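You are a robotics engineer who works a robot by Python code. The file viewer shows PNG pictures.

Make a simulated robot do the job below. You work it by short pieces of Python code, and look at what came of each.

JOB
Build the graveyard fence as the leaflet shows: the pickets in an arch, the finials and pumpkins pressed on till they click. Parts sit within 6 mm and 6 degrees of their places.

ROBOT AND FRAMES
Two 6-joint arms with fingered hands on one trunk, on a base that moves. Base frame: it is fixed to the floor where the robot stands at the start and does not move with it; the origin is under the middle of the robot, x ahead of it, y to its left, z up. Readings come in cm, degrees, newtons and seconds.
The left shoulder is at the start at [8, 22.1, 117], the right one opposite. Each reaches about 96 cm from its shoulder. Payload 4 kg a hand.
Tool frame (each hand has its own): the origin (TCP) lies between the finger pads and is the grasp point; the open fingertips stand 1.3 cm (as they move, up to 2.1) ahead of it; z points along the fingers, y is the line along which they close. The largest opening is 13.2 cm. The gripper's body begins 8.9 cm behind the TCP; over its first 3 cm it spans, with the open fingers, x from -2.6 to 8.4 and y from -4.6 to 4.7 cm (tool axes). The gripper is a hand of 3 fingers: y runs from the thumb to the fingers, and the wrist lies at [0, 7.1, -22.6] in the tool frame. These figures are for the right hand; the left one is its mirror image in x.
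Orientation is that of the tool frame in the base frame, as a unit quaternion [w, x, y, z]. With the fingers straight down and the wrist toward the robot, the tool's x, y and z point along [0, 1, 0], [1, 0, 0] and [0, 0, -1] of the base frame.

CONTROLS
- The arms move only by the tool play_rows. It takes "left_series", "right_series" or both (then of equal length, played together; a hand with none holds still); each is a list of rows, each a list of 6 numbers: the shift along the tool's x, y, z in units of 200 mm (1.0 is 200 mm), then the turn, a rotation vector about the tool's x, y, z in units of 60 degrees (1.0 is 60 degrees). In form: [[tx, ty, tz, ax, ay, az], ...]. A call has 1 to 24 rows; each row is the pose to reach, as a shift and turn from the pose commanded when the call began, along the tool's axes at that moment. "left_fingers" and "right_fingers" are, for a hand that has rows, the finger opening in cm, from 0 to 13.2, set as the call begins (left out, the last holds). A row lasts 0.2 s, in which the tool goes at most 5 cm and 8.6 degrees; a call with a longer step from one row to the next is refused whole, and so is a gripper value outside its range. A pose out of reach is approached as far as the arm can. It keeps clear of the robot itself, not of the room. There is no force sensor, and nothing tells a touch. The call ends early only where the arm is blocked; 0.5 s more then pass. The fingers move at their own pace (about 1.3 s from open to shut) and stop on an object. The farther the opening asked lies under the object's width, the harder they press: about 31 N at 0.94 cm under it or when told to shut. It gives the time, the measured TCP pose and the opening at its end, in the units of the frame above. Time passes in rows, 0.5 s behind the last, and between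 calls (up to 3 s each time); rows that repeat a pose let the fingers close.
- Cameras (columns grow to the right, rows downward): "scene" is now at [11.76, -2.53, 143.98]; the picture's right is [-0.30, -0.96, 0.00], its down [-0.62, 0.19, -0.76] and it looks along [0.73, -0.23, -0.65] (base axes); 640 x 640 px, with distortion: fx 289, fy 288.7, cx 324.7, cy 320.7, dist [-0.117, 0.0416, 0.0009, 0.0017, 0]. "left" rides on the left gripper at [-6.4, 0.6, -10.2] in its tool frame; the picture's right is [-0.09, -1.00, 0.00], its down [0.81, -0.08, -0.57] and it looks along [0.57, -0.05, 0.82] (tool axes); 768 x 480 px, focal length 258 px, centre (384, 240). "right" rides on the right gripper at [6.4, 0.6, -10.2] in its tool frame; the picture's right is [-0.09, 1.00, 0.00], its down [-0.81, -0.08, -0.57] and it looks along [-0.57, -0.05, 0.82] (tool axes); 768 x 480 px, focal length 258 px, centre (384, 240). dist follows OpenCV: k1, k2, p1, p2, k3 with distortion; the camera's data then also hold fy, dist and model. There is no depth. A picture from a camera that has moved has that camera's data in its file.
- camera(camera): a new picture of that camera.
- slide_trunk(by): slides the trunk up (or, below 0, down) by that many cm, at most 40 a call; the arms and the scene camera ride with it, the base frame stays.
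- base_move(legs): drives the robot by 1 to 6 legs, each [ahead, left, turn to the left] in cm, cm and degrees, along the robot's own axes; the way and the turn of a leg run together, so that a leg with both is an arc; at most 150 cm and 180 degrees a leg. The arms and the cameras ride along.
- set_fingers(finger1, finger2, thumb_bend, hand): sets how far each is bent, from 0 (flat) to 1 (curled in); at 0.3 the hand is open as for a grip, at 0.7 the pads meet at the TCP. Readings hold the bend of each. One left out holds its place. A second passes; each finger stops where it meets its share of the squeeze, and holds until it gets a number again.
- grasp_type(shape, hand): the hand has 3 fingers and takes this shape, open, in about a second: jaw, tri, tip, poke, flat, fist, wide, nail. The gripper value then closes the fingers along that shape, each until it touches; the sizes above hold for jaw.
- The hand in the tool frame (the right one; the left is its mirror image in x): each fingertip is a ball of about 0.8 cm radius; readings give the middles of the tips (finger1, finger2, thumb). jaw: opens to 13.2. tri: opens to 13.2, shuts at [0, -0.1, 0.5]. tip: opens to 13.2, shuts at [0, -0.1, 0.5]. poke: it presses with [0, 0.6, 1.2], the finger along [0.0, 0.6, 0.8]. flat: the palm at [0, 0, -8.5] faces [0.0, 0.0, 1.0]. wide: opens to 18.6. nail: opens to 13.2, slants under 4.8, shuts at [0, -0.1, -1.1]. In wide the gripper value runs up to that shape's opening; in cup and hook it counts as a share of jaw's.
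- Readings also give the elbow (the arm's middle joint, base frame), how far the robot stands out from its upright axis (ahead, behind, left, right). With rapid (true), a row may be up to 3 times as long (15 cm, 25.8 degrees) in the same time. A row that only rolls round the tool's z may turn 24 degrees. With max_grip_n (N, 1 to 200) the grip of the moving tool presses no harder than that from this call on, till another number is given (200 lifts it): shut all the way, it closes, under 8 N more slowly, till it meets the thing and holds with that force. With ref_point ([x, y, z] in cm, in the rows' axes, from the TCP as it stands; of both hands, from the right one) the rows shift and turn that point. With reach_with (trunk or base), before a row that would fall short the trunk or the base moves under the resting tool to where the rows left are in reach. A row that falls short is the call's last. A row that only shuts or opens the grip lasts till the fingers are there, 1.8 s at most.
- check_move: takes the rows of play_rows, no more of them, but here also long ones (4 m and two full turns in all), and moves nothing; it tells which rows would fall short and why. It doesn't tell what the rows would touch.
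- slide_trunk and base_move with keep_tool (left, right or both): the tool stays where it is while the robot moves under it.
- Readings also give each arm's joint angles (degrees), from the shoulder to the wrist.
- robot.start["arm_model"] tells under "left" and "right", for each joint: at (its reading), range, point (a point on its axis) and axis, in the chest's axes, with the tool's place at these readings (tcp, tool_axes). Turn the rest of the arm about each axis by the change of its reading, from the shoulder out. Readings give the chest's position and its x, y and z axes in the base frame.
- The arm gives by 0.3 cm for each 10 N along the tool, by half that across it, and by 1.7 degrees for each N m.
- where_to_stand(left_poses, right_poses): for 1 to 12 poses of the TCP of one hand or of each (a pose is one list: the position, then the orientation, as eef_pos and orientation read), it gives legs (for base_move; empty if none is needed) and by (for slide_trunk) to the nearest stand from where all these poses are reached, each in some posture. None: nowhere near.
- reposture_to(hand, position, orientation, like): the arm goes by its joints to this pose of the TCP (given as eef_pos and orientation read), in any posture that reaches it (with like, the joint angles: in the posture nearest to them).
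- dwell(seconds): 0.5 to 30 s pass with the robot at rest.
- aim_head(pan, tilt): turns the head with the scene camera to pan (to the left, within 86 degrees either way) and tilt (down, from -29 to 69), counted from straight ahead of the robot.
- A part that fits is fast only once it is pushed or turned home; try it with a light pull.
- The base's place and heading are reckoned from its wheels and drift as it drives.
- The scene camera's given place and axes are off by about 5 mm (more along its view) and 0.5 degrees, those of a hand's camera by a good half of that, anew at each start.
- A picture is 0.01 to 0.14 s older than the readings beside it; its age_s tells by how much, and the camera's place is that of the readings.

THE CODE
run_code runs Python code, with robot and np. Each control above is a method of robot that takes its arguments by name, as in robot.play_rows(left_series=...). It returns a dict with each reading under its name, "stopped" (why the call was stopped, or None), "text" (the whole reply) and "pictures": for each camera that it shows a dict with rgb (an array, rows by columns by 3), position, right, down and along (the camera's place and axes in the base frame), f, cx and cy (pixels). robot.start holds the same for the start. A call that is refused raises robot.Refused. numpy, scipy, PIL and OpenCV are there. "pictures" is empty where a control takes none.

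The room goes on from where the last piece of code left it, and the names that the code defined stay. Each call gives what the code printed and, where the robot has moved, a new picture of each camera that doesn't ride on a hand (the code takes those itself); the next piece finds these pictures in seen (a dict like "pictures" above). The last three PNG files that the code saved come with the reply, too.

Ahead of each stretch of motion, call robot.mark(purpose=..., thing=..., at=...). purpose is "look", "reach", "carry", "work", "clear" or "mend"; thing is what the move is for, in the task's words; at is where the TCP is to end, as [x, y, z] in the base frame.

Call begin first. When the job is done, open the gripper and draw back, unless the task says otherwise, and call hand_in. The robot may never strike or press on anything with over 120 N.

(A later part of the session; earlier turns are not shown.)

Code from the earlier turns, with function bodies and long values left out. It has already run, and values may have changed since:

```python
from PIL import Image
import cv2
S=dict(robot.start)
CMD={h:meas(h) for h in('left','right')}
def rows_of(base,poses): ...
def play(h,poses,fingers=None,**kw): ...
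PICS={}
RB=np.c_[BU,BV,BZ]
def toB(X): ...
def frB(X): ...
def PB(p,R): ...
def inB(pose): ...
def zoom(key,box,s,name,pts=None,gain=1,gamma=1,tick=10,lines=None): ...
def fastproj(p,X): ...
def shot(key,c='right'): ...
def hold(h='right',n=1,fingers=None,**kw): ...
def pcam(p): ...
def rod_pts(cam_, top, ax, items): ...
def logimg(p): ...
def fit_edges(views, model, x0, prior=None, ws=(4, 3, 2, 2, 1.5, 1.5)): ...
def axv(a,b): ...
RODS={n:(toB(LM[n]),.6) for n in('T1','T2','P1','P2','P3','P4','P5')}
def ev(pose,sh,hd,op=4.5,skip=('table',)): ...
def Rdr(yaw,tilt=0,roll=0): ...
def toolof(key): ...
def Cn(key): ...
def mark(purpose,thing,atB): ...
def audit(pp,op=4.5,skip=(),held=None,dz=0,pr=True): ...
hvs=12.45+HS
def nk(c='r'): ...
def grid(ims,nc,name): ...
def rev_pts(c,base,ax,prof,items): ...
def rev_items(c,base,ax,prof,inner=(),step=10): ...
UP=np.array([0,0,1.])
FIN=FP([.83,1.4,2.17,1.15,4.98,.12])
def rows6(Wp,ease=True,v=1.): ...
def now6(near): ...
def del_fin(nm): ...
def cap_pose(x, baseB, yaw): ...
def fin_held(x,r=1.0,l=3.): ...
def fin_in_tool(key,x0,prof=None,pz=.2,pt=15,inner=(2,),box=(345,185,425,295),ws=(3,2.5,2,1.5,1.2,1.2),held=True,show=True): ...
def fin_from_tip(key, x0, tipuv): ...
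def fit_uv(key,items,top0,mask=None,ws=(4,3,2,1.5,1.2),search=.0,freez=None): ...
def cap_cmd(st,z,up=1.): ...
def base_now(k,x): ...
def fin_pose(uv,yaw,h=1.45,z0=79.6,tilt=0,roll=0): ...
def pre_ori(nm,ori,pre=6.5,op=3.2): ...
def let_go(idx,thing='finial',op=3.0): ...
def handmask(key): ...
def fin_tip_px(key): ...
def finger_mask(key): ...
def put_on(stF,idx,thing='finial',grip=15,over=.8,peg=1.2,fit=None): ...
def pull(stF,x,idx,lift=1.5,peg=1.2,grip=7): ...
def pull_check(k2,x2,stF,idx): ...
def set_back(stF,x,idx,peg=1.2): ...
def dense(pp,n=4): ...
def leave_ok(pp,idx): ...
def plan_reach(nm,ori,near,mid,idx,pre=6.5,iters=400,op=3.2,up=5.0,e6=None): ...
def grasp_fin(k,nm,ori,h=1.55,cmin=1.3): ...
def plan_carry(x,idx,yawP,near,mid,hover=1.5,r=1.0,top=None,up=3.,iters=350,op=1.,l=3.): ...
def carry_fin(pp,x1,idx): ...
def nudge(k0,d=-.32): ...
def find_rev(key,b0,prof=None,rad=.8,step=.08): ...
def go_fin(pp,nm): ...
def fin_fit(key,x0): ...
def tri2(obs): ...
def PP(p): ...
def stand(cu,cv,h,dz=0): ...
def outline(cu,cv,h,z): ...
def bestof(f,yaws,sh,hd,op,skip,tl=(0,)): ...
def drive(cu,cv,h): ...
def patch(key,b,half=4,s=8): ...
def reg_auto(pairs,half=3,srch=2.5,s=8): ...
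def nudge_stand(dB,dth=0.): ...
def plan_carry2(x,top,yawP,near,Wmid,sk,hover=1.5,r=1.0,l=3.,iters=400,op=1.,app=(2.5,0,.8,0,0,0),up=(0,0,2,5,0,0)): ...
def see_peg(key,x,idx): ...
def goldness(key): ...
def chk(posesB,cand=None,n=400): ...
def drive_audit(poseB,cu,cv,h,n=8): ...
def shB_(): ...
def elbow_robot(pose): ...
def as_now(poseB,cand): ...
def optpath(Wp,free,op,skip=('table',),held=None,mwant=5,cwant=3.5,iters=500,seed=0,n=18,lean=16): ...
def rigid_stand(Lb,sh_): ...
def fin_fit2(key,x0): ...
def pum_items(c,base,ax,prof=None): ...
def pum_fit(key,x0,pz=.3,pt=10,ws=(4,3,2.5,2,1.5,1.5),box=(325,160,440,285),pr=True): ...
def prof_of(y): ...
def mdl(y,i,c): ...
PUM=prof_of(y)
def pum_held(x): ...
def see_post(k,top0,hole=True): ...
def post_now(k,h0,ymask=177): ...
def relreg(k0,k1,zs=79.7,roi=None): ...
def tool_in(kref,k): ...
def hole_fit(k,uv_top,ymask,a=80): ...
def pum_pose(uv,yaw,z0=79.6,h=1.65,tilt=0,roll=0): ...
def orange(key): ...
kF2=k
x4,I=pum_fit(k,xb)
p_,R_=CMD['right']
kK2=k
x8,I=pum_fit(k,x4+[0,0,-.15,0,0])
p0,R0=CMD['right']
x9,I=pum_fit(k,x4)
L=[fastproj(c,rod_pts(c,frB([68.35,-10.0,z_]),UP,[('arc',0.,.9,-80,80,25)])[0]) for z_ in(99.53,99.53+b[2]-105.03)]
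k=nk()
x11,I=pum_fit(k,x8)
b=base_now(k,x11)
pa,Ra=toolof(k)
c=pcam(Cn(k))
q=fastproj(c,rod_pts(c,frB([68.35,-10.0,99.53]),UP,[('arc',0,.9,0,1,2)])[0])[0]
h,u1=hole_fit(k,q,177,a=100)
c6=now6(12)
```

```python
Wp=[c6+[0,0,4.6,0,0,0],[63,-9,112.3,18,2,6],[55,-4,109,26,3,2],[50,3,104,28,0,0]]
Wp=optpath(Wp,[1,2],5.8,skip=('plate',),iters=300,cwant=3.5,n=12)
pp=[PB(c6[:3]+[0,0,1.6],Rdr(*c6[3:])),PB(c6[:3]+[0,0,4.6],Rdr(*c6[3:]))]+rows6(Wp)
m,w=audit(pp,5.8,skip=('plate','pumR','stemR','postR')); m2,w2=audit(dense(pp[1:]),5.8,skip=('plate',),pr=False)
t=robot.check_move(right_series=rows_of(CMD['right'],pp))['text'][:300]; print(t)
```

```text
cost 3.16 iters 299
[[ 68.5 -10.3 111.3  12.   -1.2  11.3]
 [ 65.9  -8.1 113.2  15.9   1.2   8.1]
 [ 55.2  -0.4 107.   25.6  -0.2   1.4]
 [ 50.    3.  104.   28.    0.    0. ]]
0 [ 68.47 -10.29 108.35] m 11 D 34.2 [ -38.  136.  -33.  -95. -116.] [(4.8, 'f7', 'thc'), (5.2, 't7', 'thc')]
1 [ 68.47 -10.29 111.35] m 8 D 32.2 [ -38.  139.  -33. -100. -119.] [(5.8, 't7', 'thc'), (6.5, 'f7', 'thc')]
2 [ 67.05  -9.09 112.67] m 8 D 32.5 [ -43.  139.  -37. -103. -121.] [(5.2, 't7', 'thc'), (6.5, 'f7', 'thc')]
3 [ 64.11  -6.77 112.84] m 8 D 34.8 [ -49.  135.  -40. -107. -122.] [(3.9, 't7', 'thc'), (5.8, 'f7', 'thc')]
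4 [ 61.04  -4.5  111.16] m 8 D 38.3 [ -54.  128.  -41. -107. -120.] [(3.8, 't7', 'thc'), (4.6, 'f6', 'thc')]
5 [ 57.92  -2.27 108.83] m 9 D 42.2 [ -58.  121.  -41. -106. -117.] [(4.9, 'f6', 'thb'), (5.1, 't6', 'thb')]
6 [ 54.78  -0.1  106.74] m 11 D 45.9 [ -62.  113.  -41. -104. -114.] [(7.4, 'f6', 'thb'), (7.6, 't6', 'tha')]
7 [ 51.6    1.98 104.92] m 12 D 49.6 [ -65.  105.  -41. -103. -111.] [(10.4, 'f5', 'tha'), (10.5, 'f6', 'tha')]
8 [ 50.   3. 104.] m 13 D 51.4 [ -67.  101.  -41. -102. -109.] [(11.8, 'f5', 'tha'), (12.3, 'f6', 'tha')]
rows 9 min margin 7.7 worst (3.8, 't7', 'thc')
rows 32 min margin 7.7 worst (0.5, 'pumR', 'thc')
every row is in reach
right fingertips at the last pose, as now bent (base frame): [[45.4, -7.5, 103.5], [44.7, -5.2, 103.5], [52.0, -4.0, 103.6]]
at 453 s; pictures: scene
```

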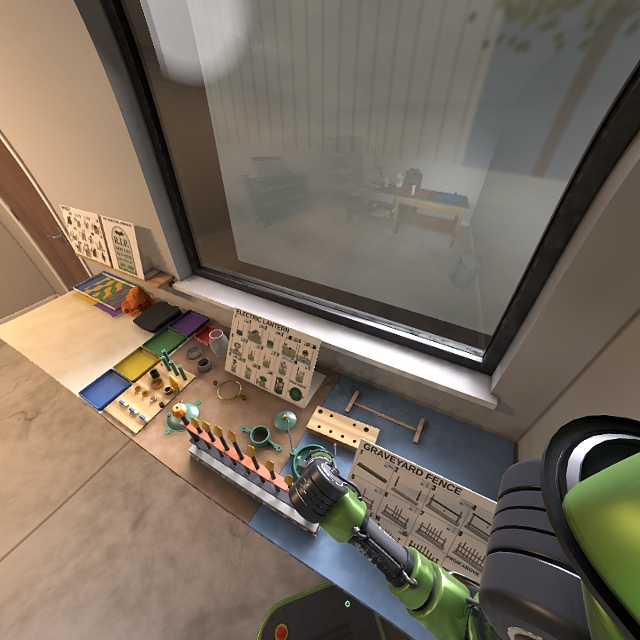

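```python
mark('clear','pumpkin',[50,3,104]); play('right',pp); k=nk(); shot(k); kZ=k; shot('s200','scene')
Image.fromarray(PICS[k]['rgb']).resize((1536,960),Image.LANCZOS).save('a.png')
zoom('s200',(150,380,400,560),5,None,gamma=.8).save('b.png')
```

```text
right t 455.3 at [ 49.82  -6.1  103.95] dev [ 0.09 -0.11 -0.05] rot dev [-0.04 -0.25  0.19] open 5.72 chest z 154.02
at 455 s; pictures: scene, a.png, b.png
```

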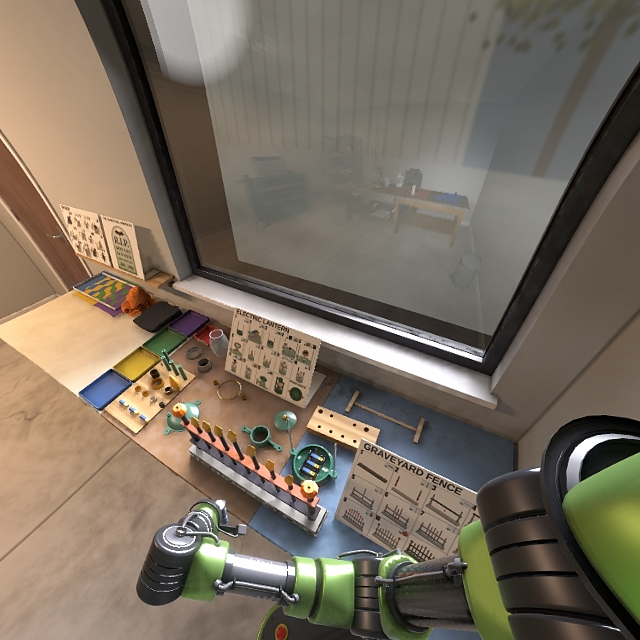

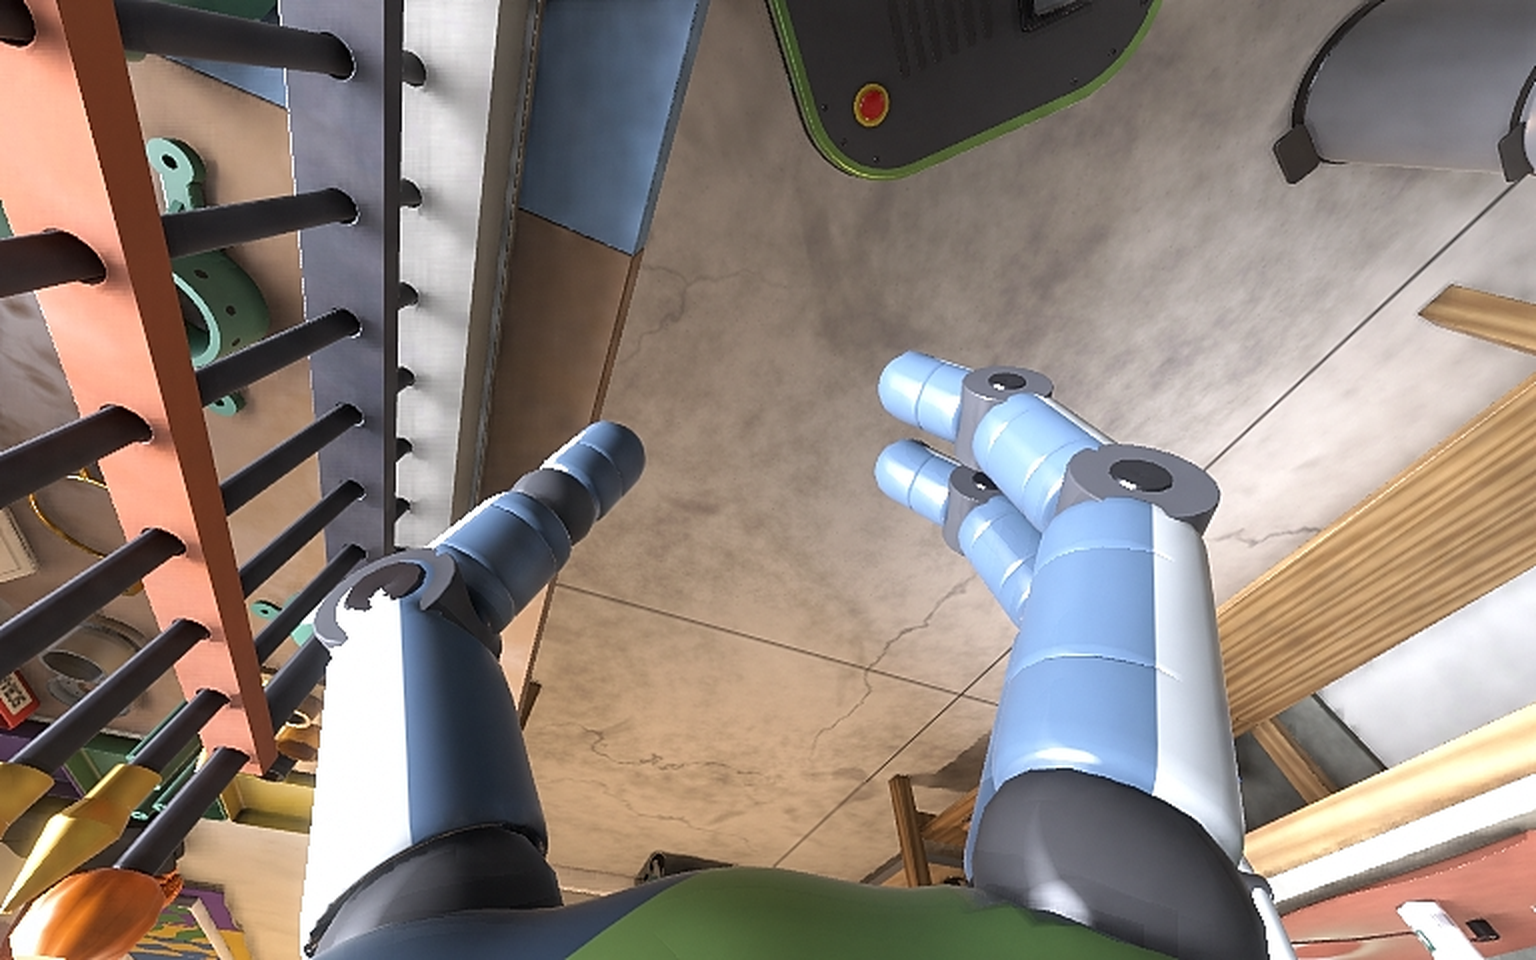

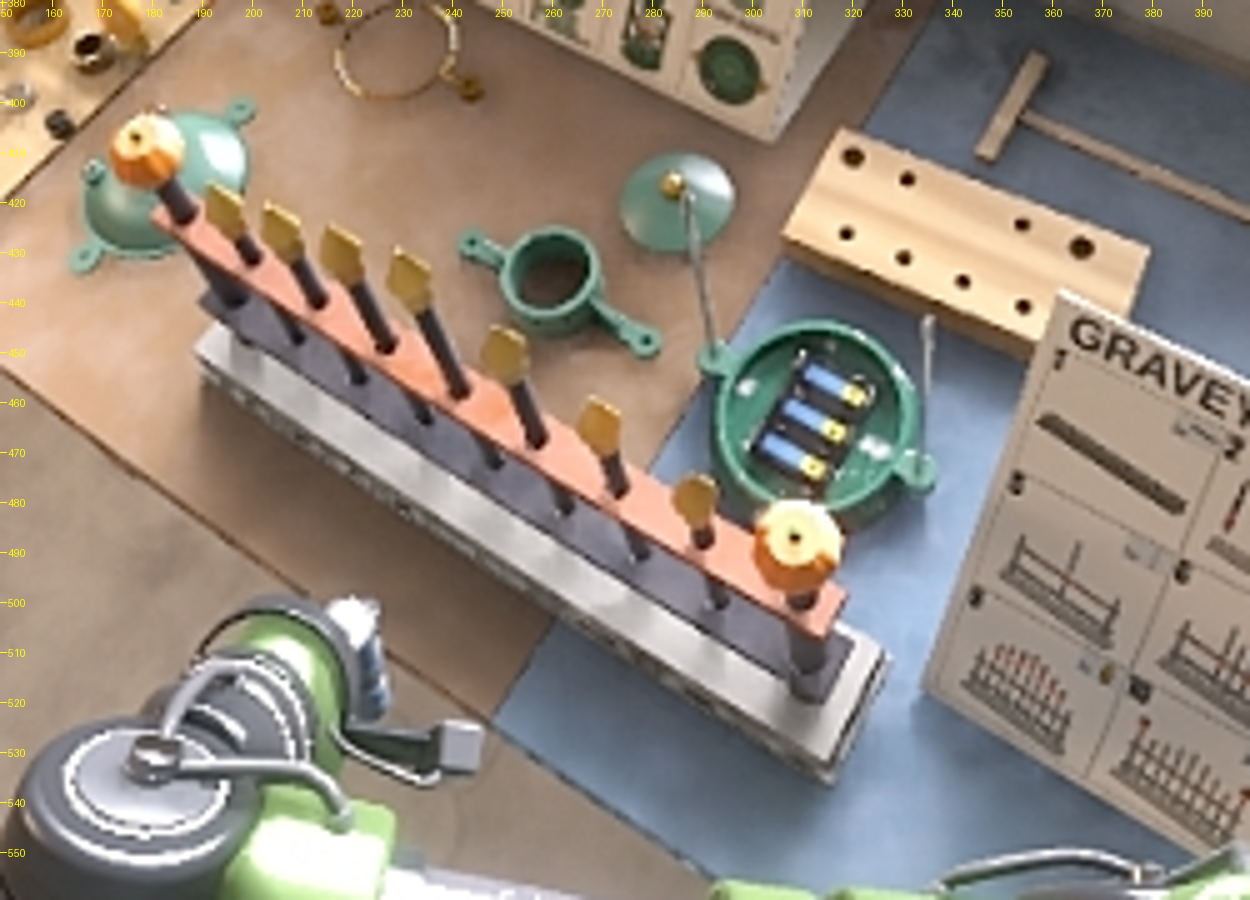

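```python
c=Cn('s200'); cs=pcam(c); zs={1:103.,2:105.5,3:108.,4:110.5,5:108.,6:105.5,7:103.}
def fitz(key,b0,prof,d0):
    cc=pcam(Cn(key)); V=[(cc,logimg(PICS[key]),None)]; b0=np.array(b0,float); its=rev_items(cc,frB(b0),UP,prof)
    mdl=lambda y,i,c_:rev_pts(c_,frB(b0+y),UP,prof,its)
    y,sd,e=fit_edges(V,mdl,np.array(d0,float),lambda y:[(y[0]-d0[0])/.1,(y[1]-d0[1])/.1,y[2]/1.],(2,1.5,1.2,1.)); return y,fastproj(cc,mdl(y,0,cc)[0])
# common offset of the head camera from the red rail's holes
pts=[]; 
for i in range(1,8): pts.append(fastproj(cs,rod_pts(cs,frB([68.5,hvs[i],99.53]),UP,[('arc',0,.69,-90,90,7)])[0]))
out=[]
for i in range(1,8):
    y,uv=fitz('s200',[68.5,hvs[i],zs[i]],FIN,[0,0,0]); print('finial',i,y); out.append(uv[::3])
for i in(0,8):
    y,uv=fitz('s200',[68.5,hvs[i],105.],PUM[:7],[0,0,0]); print('pumpkin',i,y); out.append(uv[::2])
zoom('s200',(160,390,340,545),7,None,gamma=.8,pts=np.vstack(out+pts)).save('a.png')
ch=pcam(Cn(kZ)); H=[]
for z_,nm in((99.53,'red'),(89.,'dark'),(83.8,'base')):
    for i in range(1,7): H.append(fastproj(ch,rod_pts(ch,frB([68.5,hvs[i],z_]),UP,[('arc',0,.69,-90,90,9)])[0]))
for i in(1,2): H.append(fastproj(ch,rev_pts(ch,frB([68.5,hvs[i],zs[i]]),UP,FIN,rev_items(ch,frB([68.5,hvs[i],zs[i]]),UP,FIN))[0])[::2])
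H.append(fastproj(ch,rev_pts(ch,frB([68.5,hvs[0],105]),UP,PUM,rev_items(ch,frB([68.5,hvs[0],105]),UP,PUM))[0]))
zoom(kZ,(0,0,260,480),3,None,gamma=.8,pts=np.vstack(H)).save('b.png')
```

```text
finial 1 [0.02 0.   0.17]
finial 2 [-0.14  0.03 -0.46]
finial 3 [-0.04  0.46 -0.89]
finial 4 [-0.01  0.45 -0.84]
finial 5 [-0.01  0.    0.01]
finial 6 [-0.02  0.29 -1.05]
finial 7 [-0.13  0.06 -0.78]
pumpkin 0 [0.   0.03 0.4 ]
pumpkin 8 [ 0.07  0.34 -0.98]
at 455 s; pictures: a.png, b.png
```

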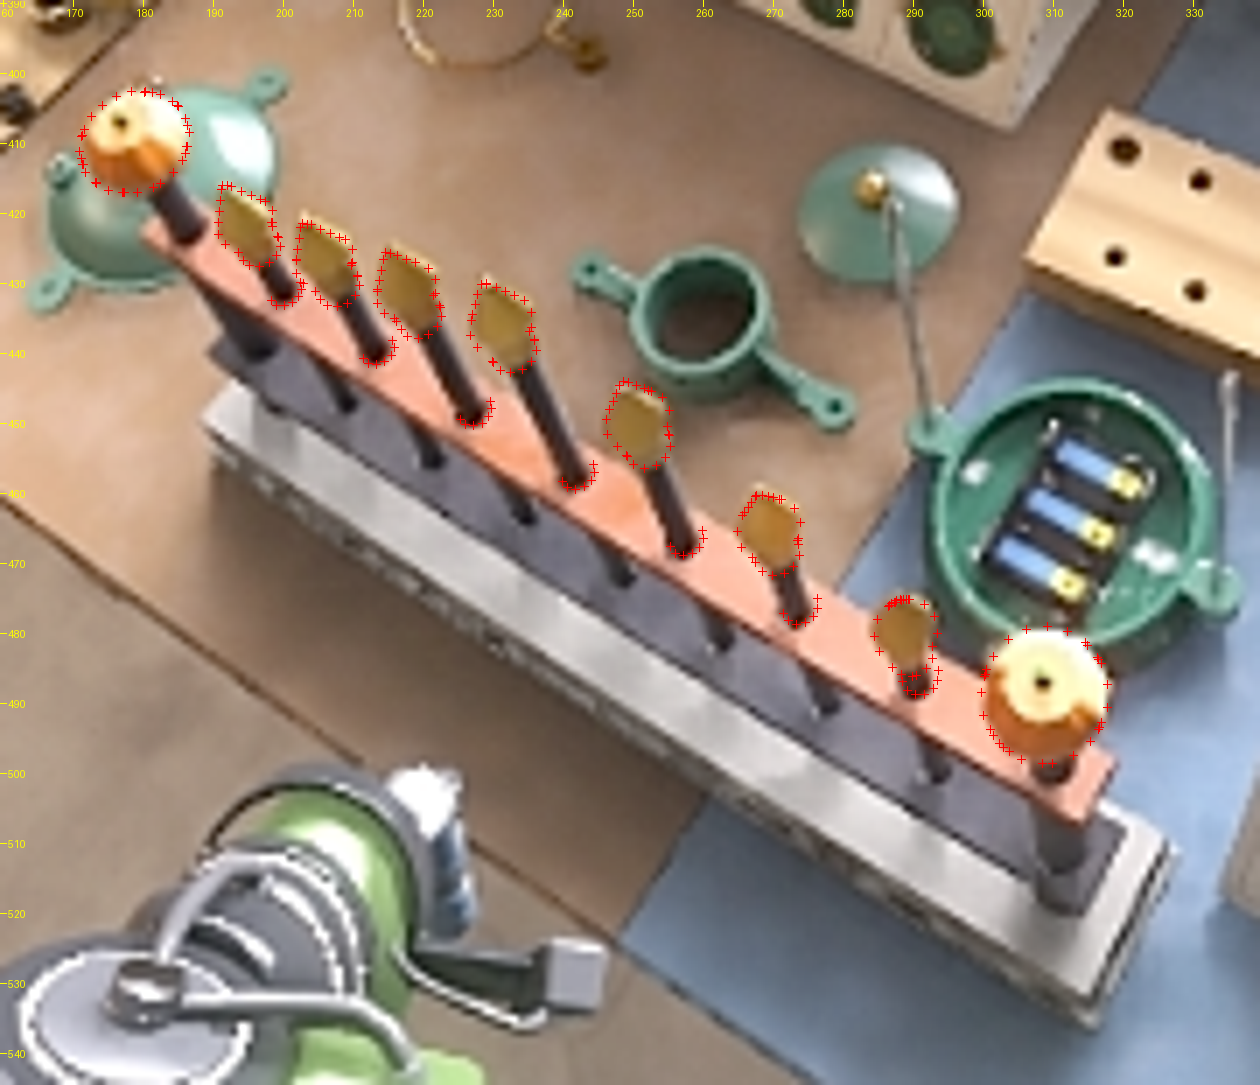

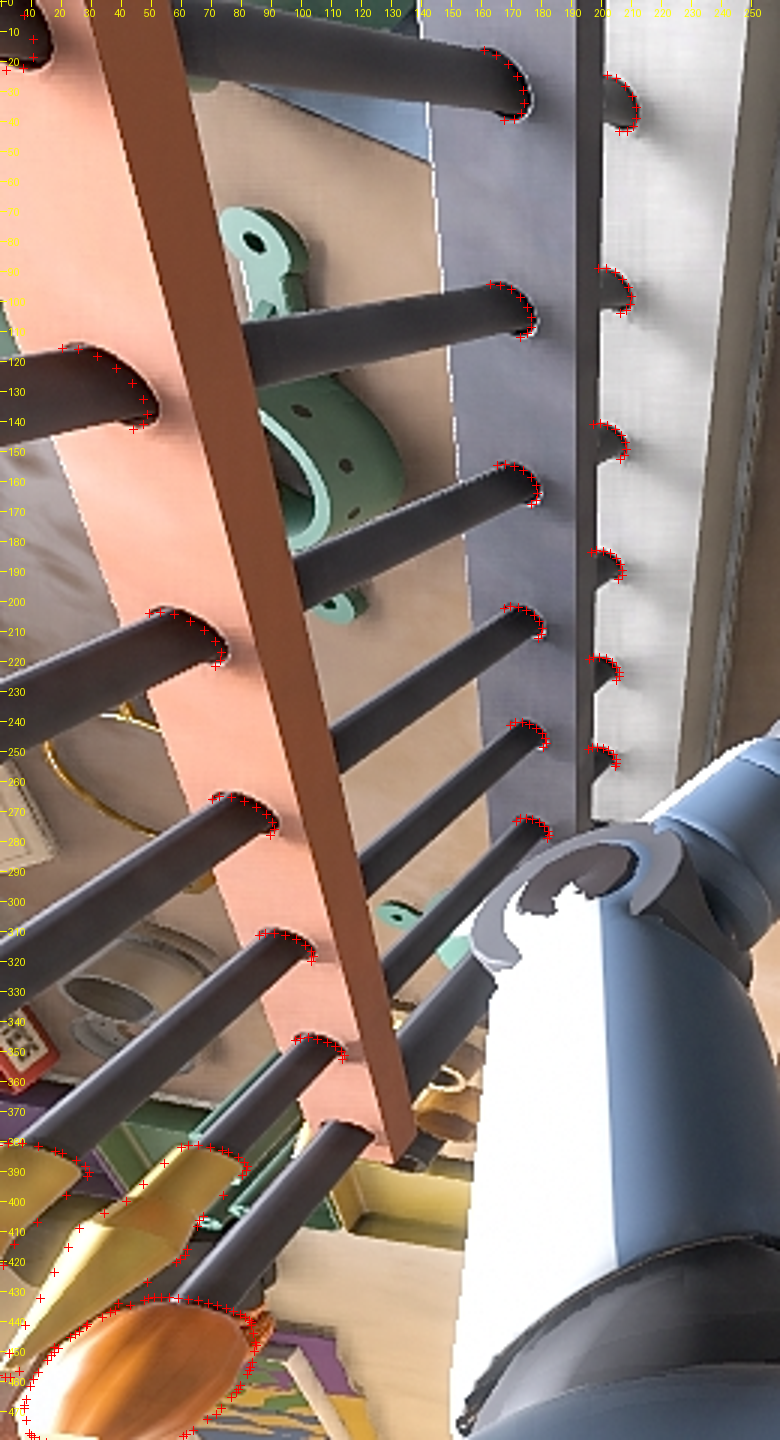

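```python
g0=PICS['s189']['rgb'].astype(np.float32).mean(2); g1=PICS['s200']['rgb'].astype(np.float32).mean(2)
def sh2(p,w=7):
    p0=np.array([p],np.float32); a=PICS['s189']['rgb'][...,2].copy(); b_=PICS['s200']['rgb'][...,2].copy()
    p1,st,er=cv2.calcOpticalFlowPyrLK(a,b_,p0,None,winSize=(2*w+1,2*w+1),maxLevel=0); return (p1-p0)[0]
for nm,p in dict(fin1=(195,421),fin2=(206,426),fin3=(218,431),fin4=(231,436),fin5=(251,450),fin6=(269,465),fin7=(289,480),ringpart=(259,435),rackhole=(330,415),lanternlug=(292,451)).items(): print(nm,sh2(p))
print(np.diff(fastproj(cs,np.array([frB([68.5,hvs[6],108.]),frB([68.5,hvs[6],108.6])])),axis=0))
first=[q for q in PICS if q[0]=='s'][0]; print(first,[q for q in PICS if q[0]=='s'][:8])
zoom('s200',(60,280,540,610),3,None,gamma=.8).save('a.png')
Image.fromarray(robot.start['pictures']['scene']['rgb']).resize((1280,1280),Image.LANCZOS).save('b.png')
```

```text
fin1 [-1.07 -0.52]
fin2 [-0.2   0.13]
fin3 [-0.17 -0.13]
fin4 [-0.15 -0.12]
fin5 [-0.21 -0.06]
fin6 [-0.16  0.14]
fin7 [-0.29  0.01]
ringpart [-0.1  -0.02]
rackhole [-0.09 -0.06]
lanternlug [-0.11 -0.12]
[[-0.32 -0.98]]
s0 ['s0', 's1', 's2', 's3', 's4', 's5', 's9', 's15']
at 455 s; pictures: a.png, b.png
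```

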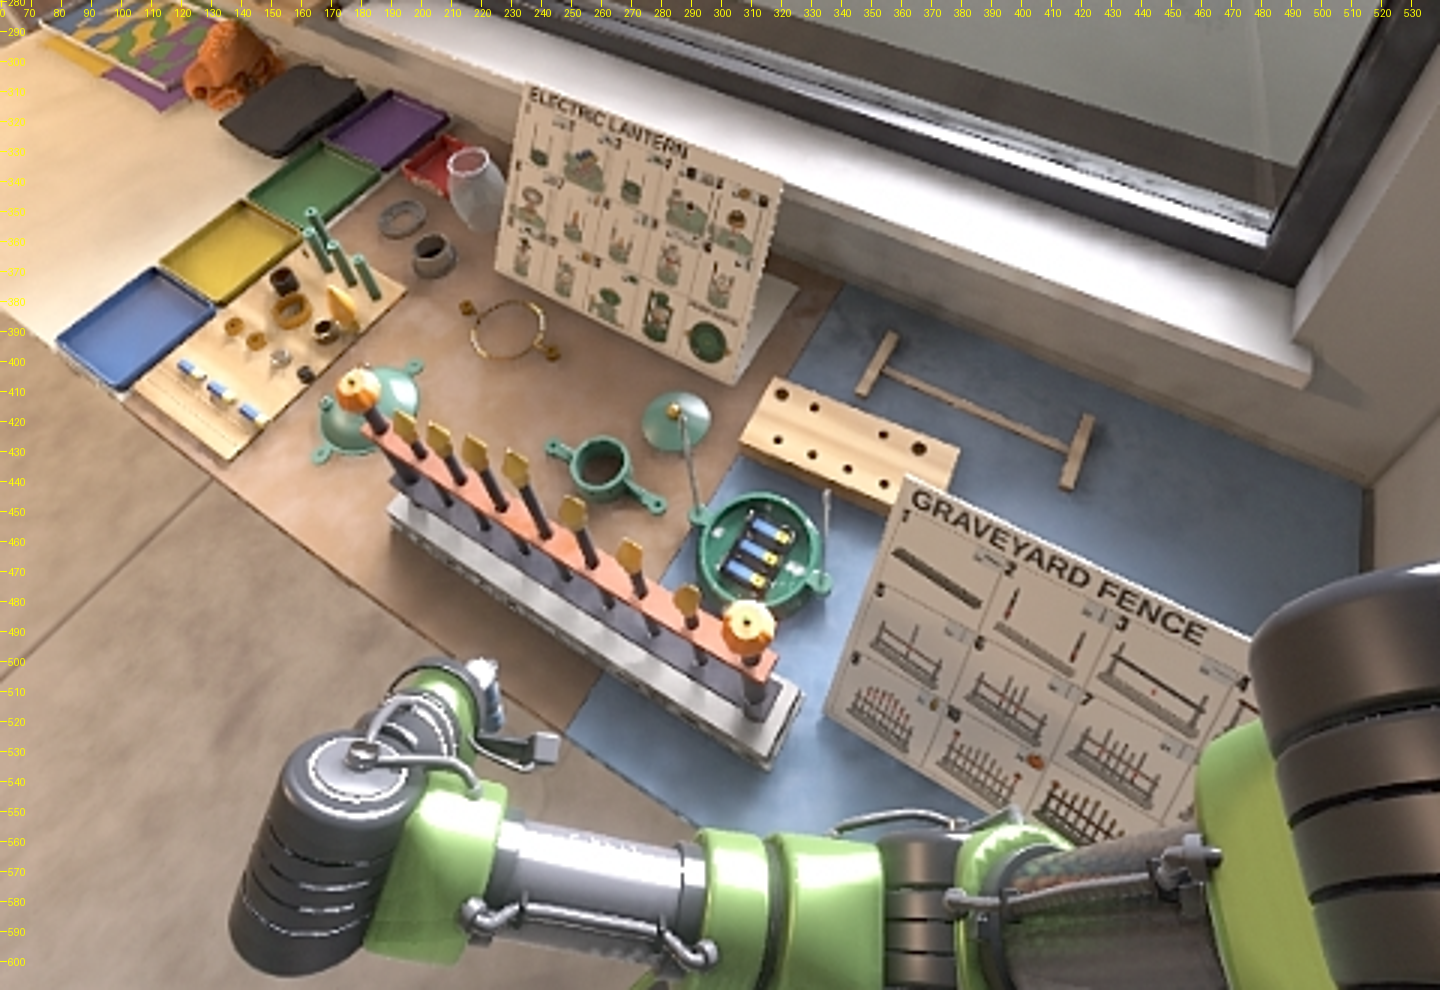

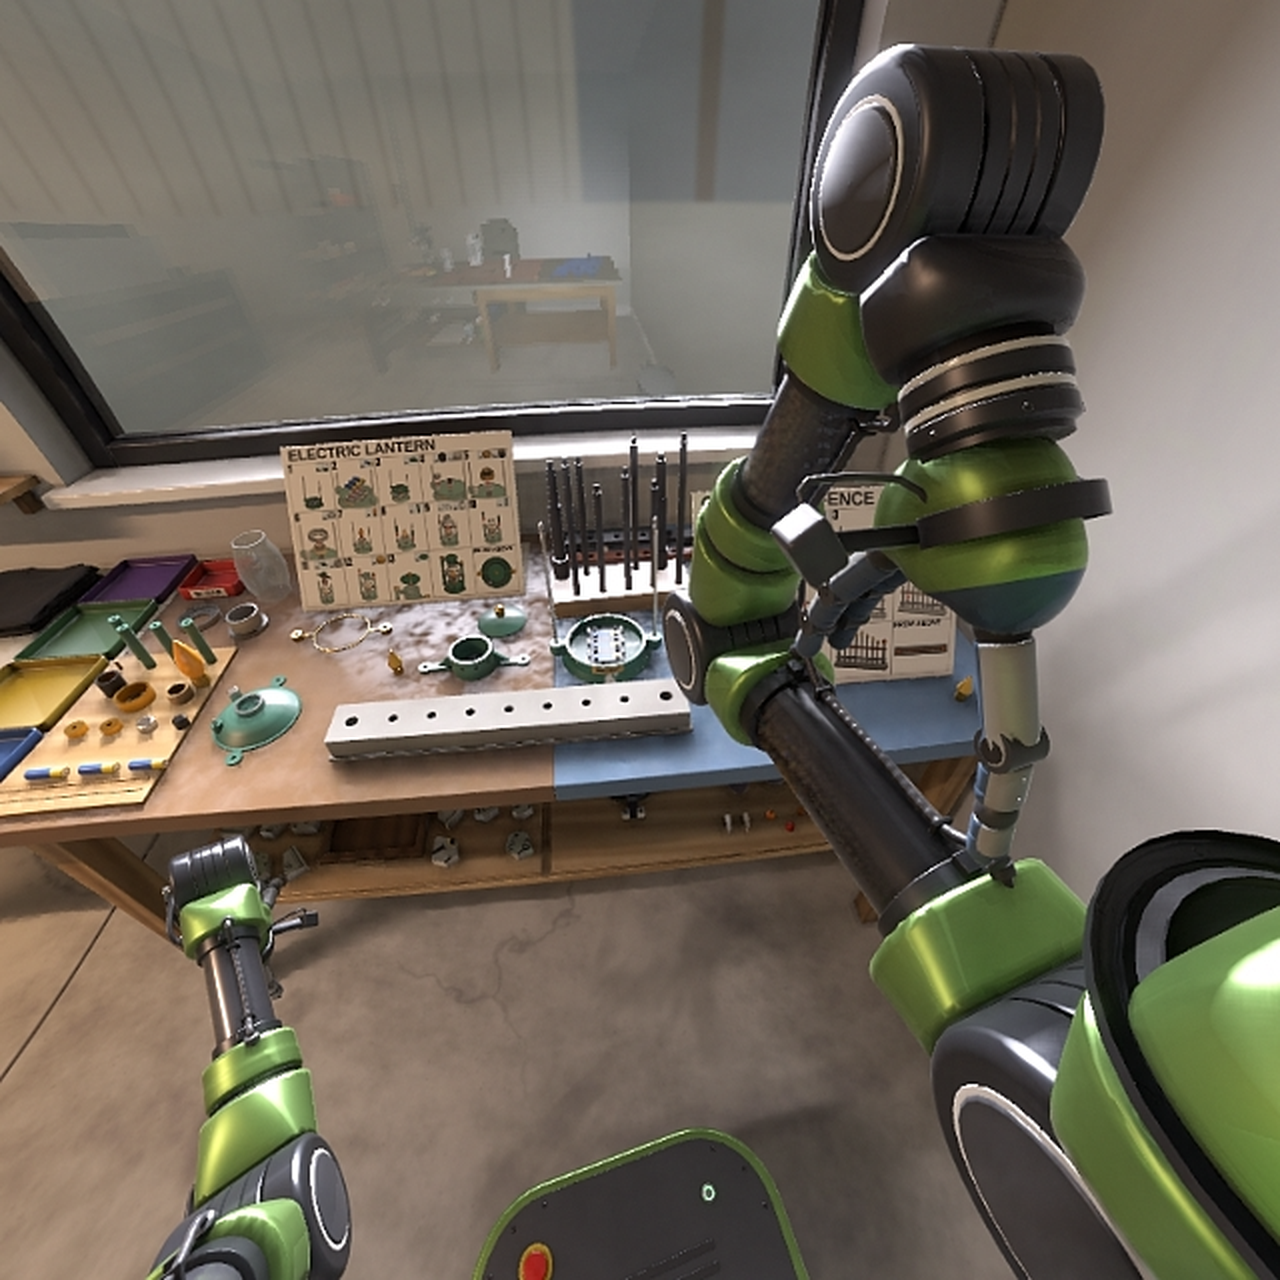

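Request:
hand_in()

```text
Handed in.
```

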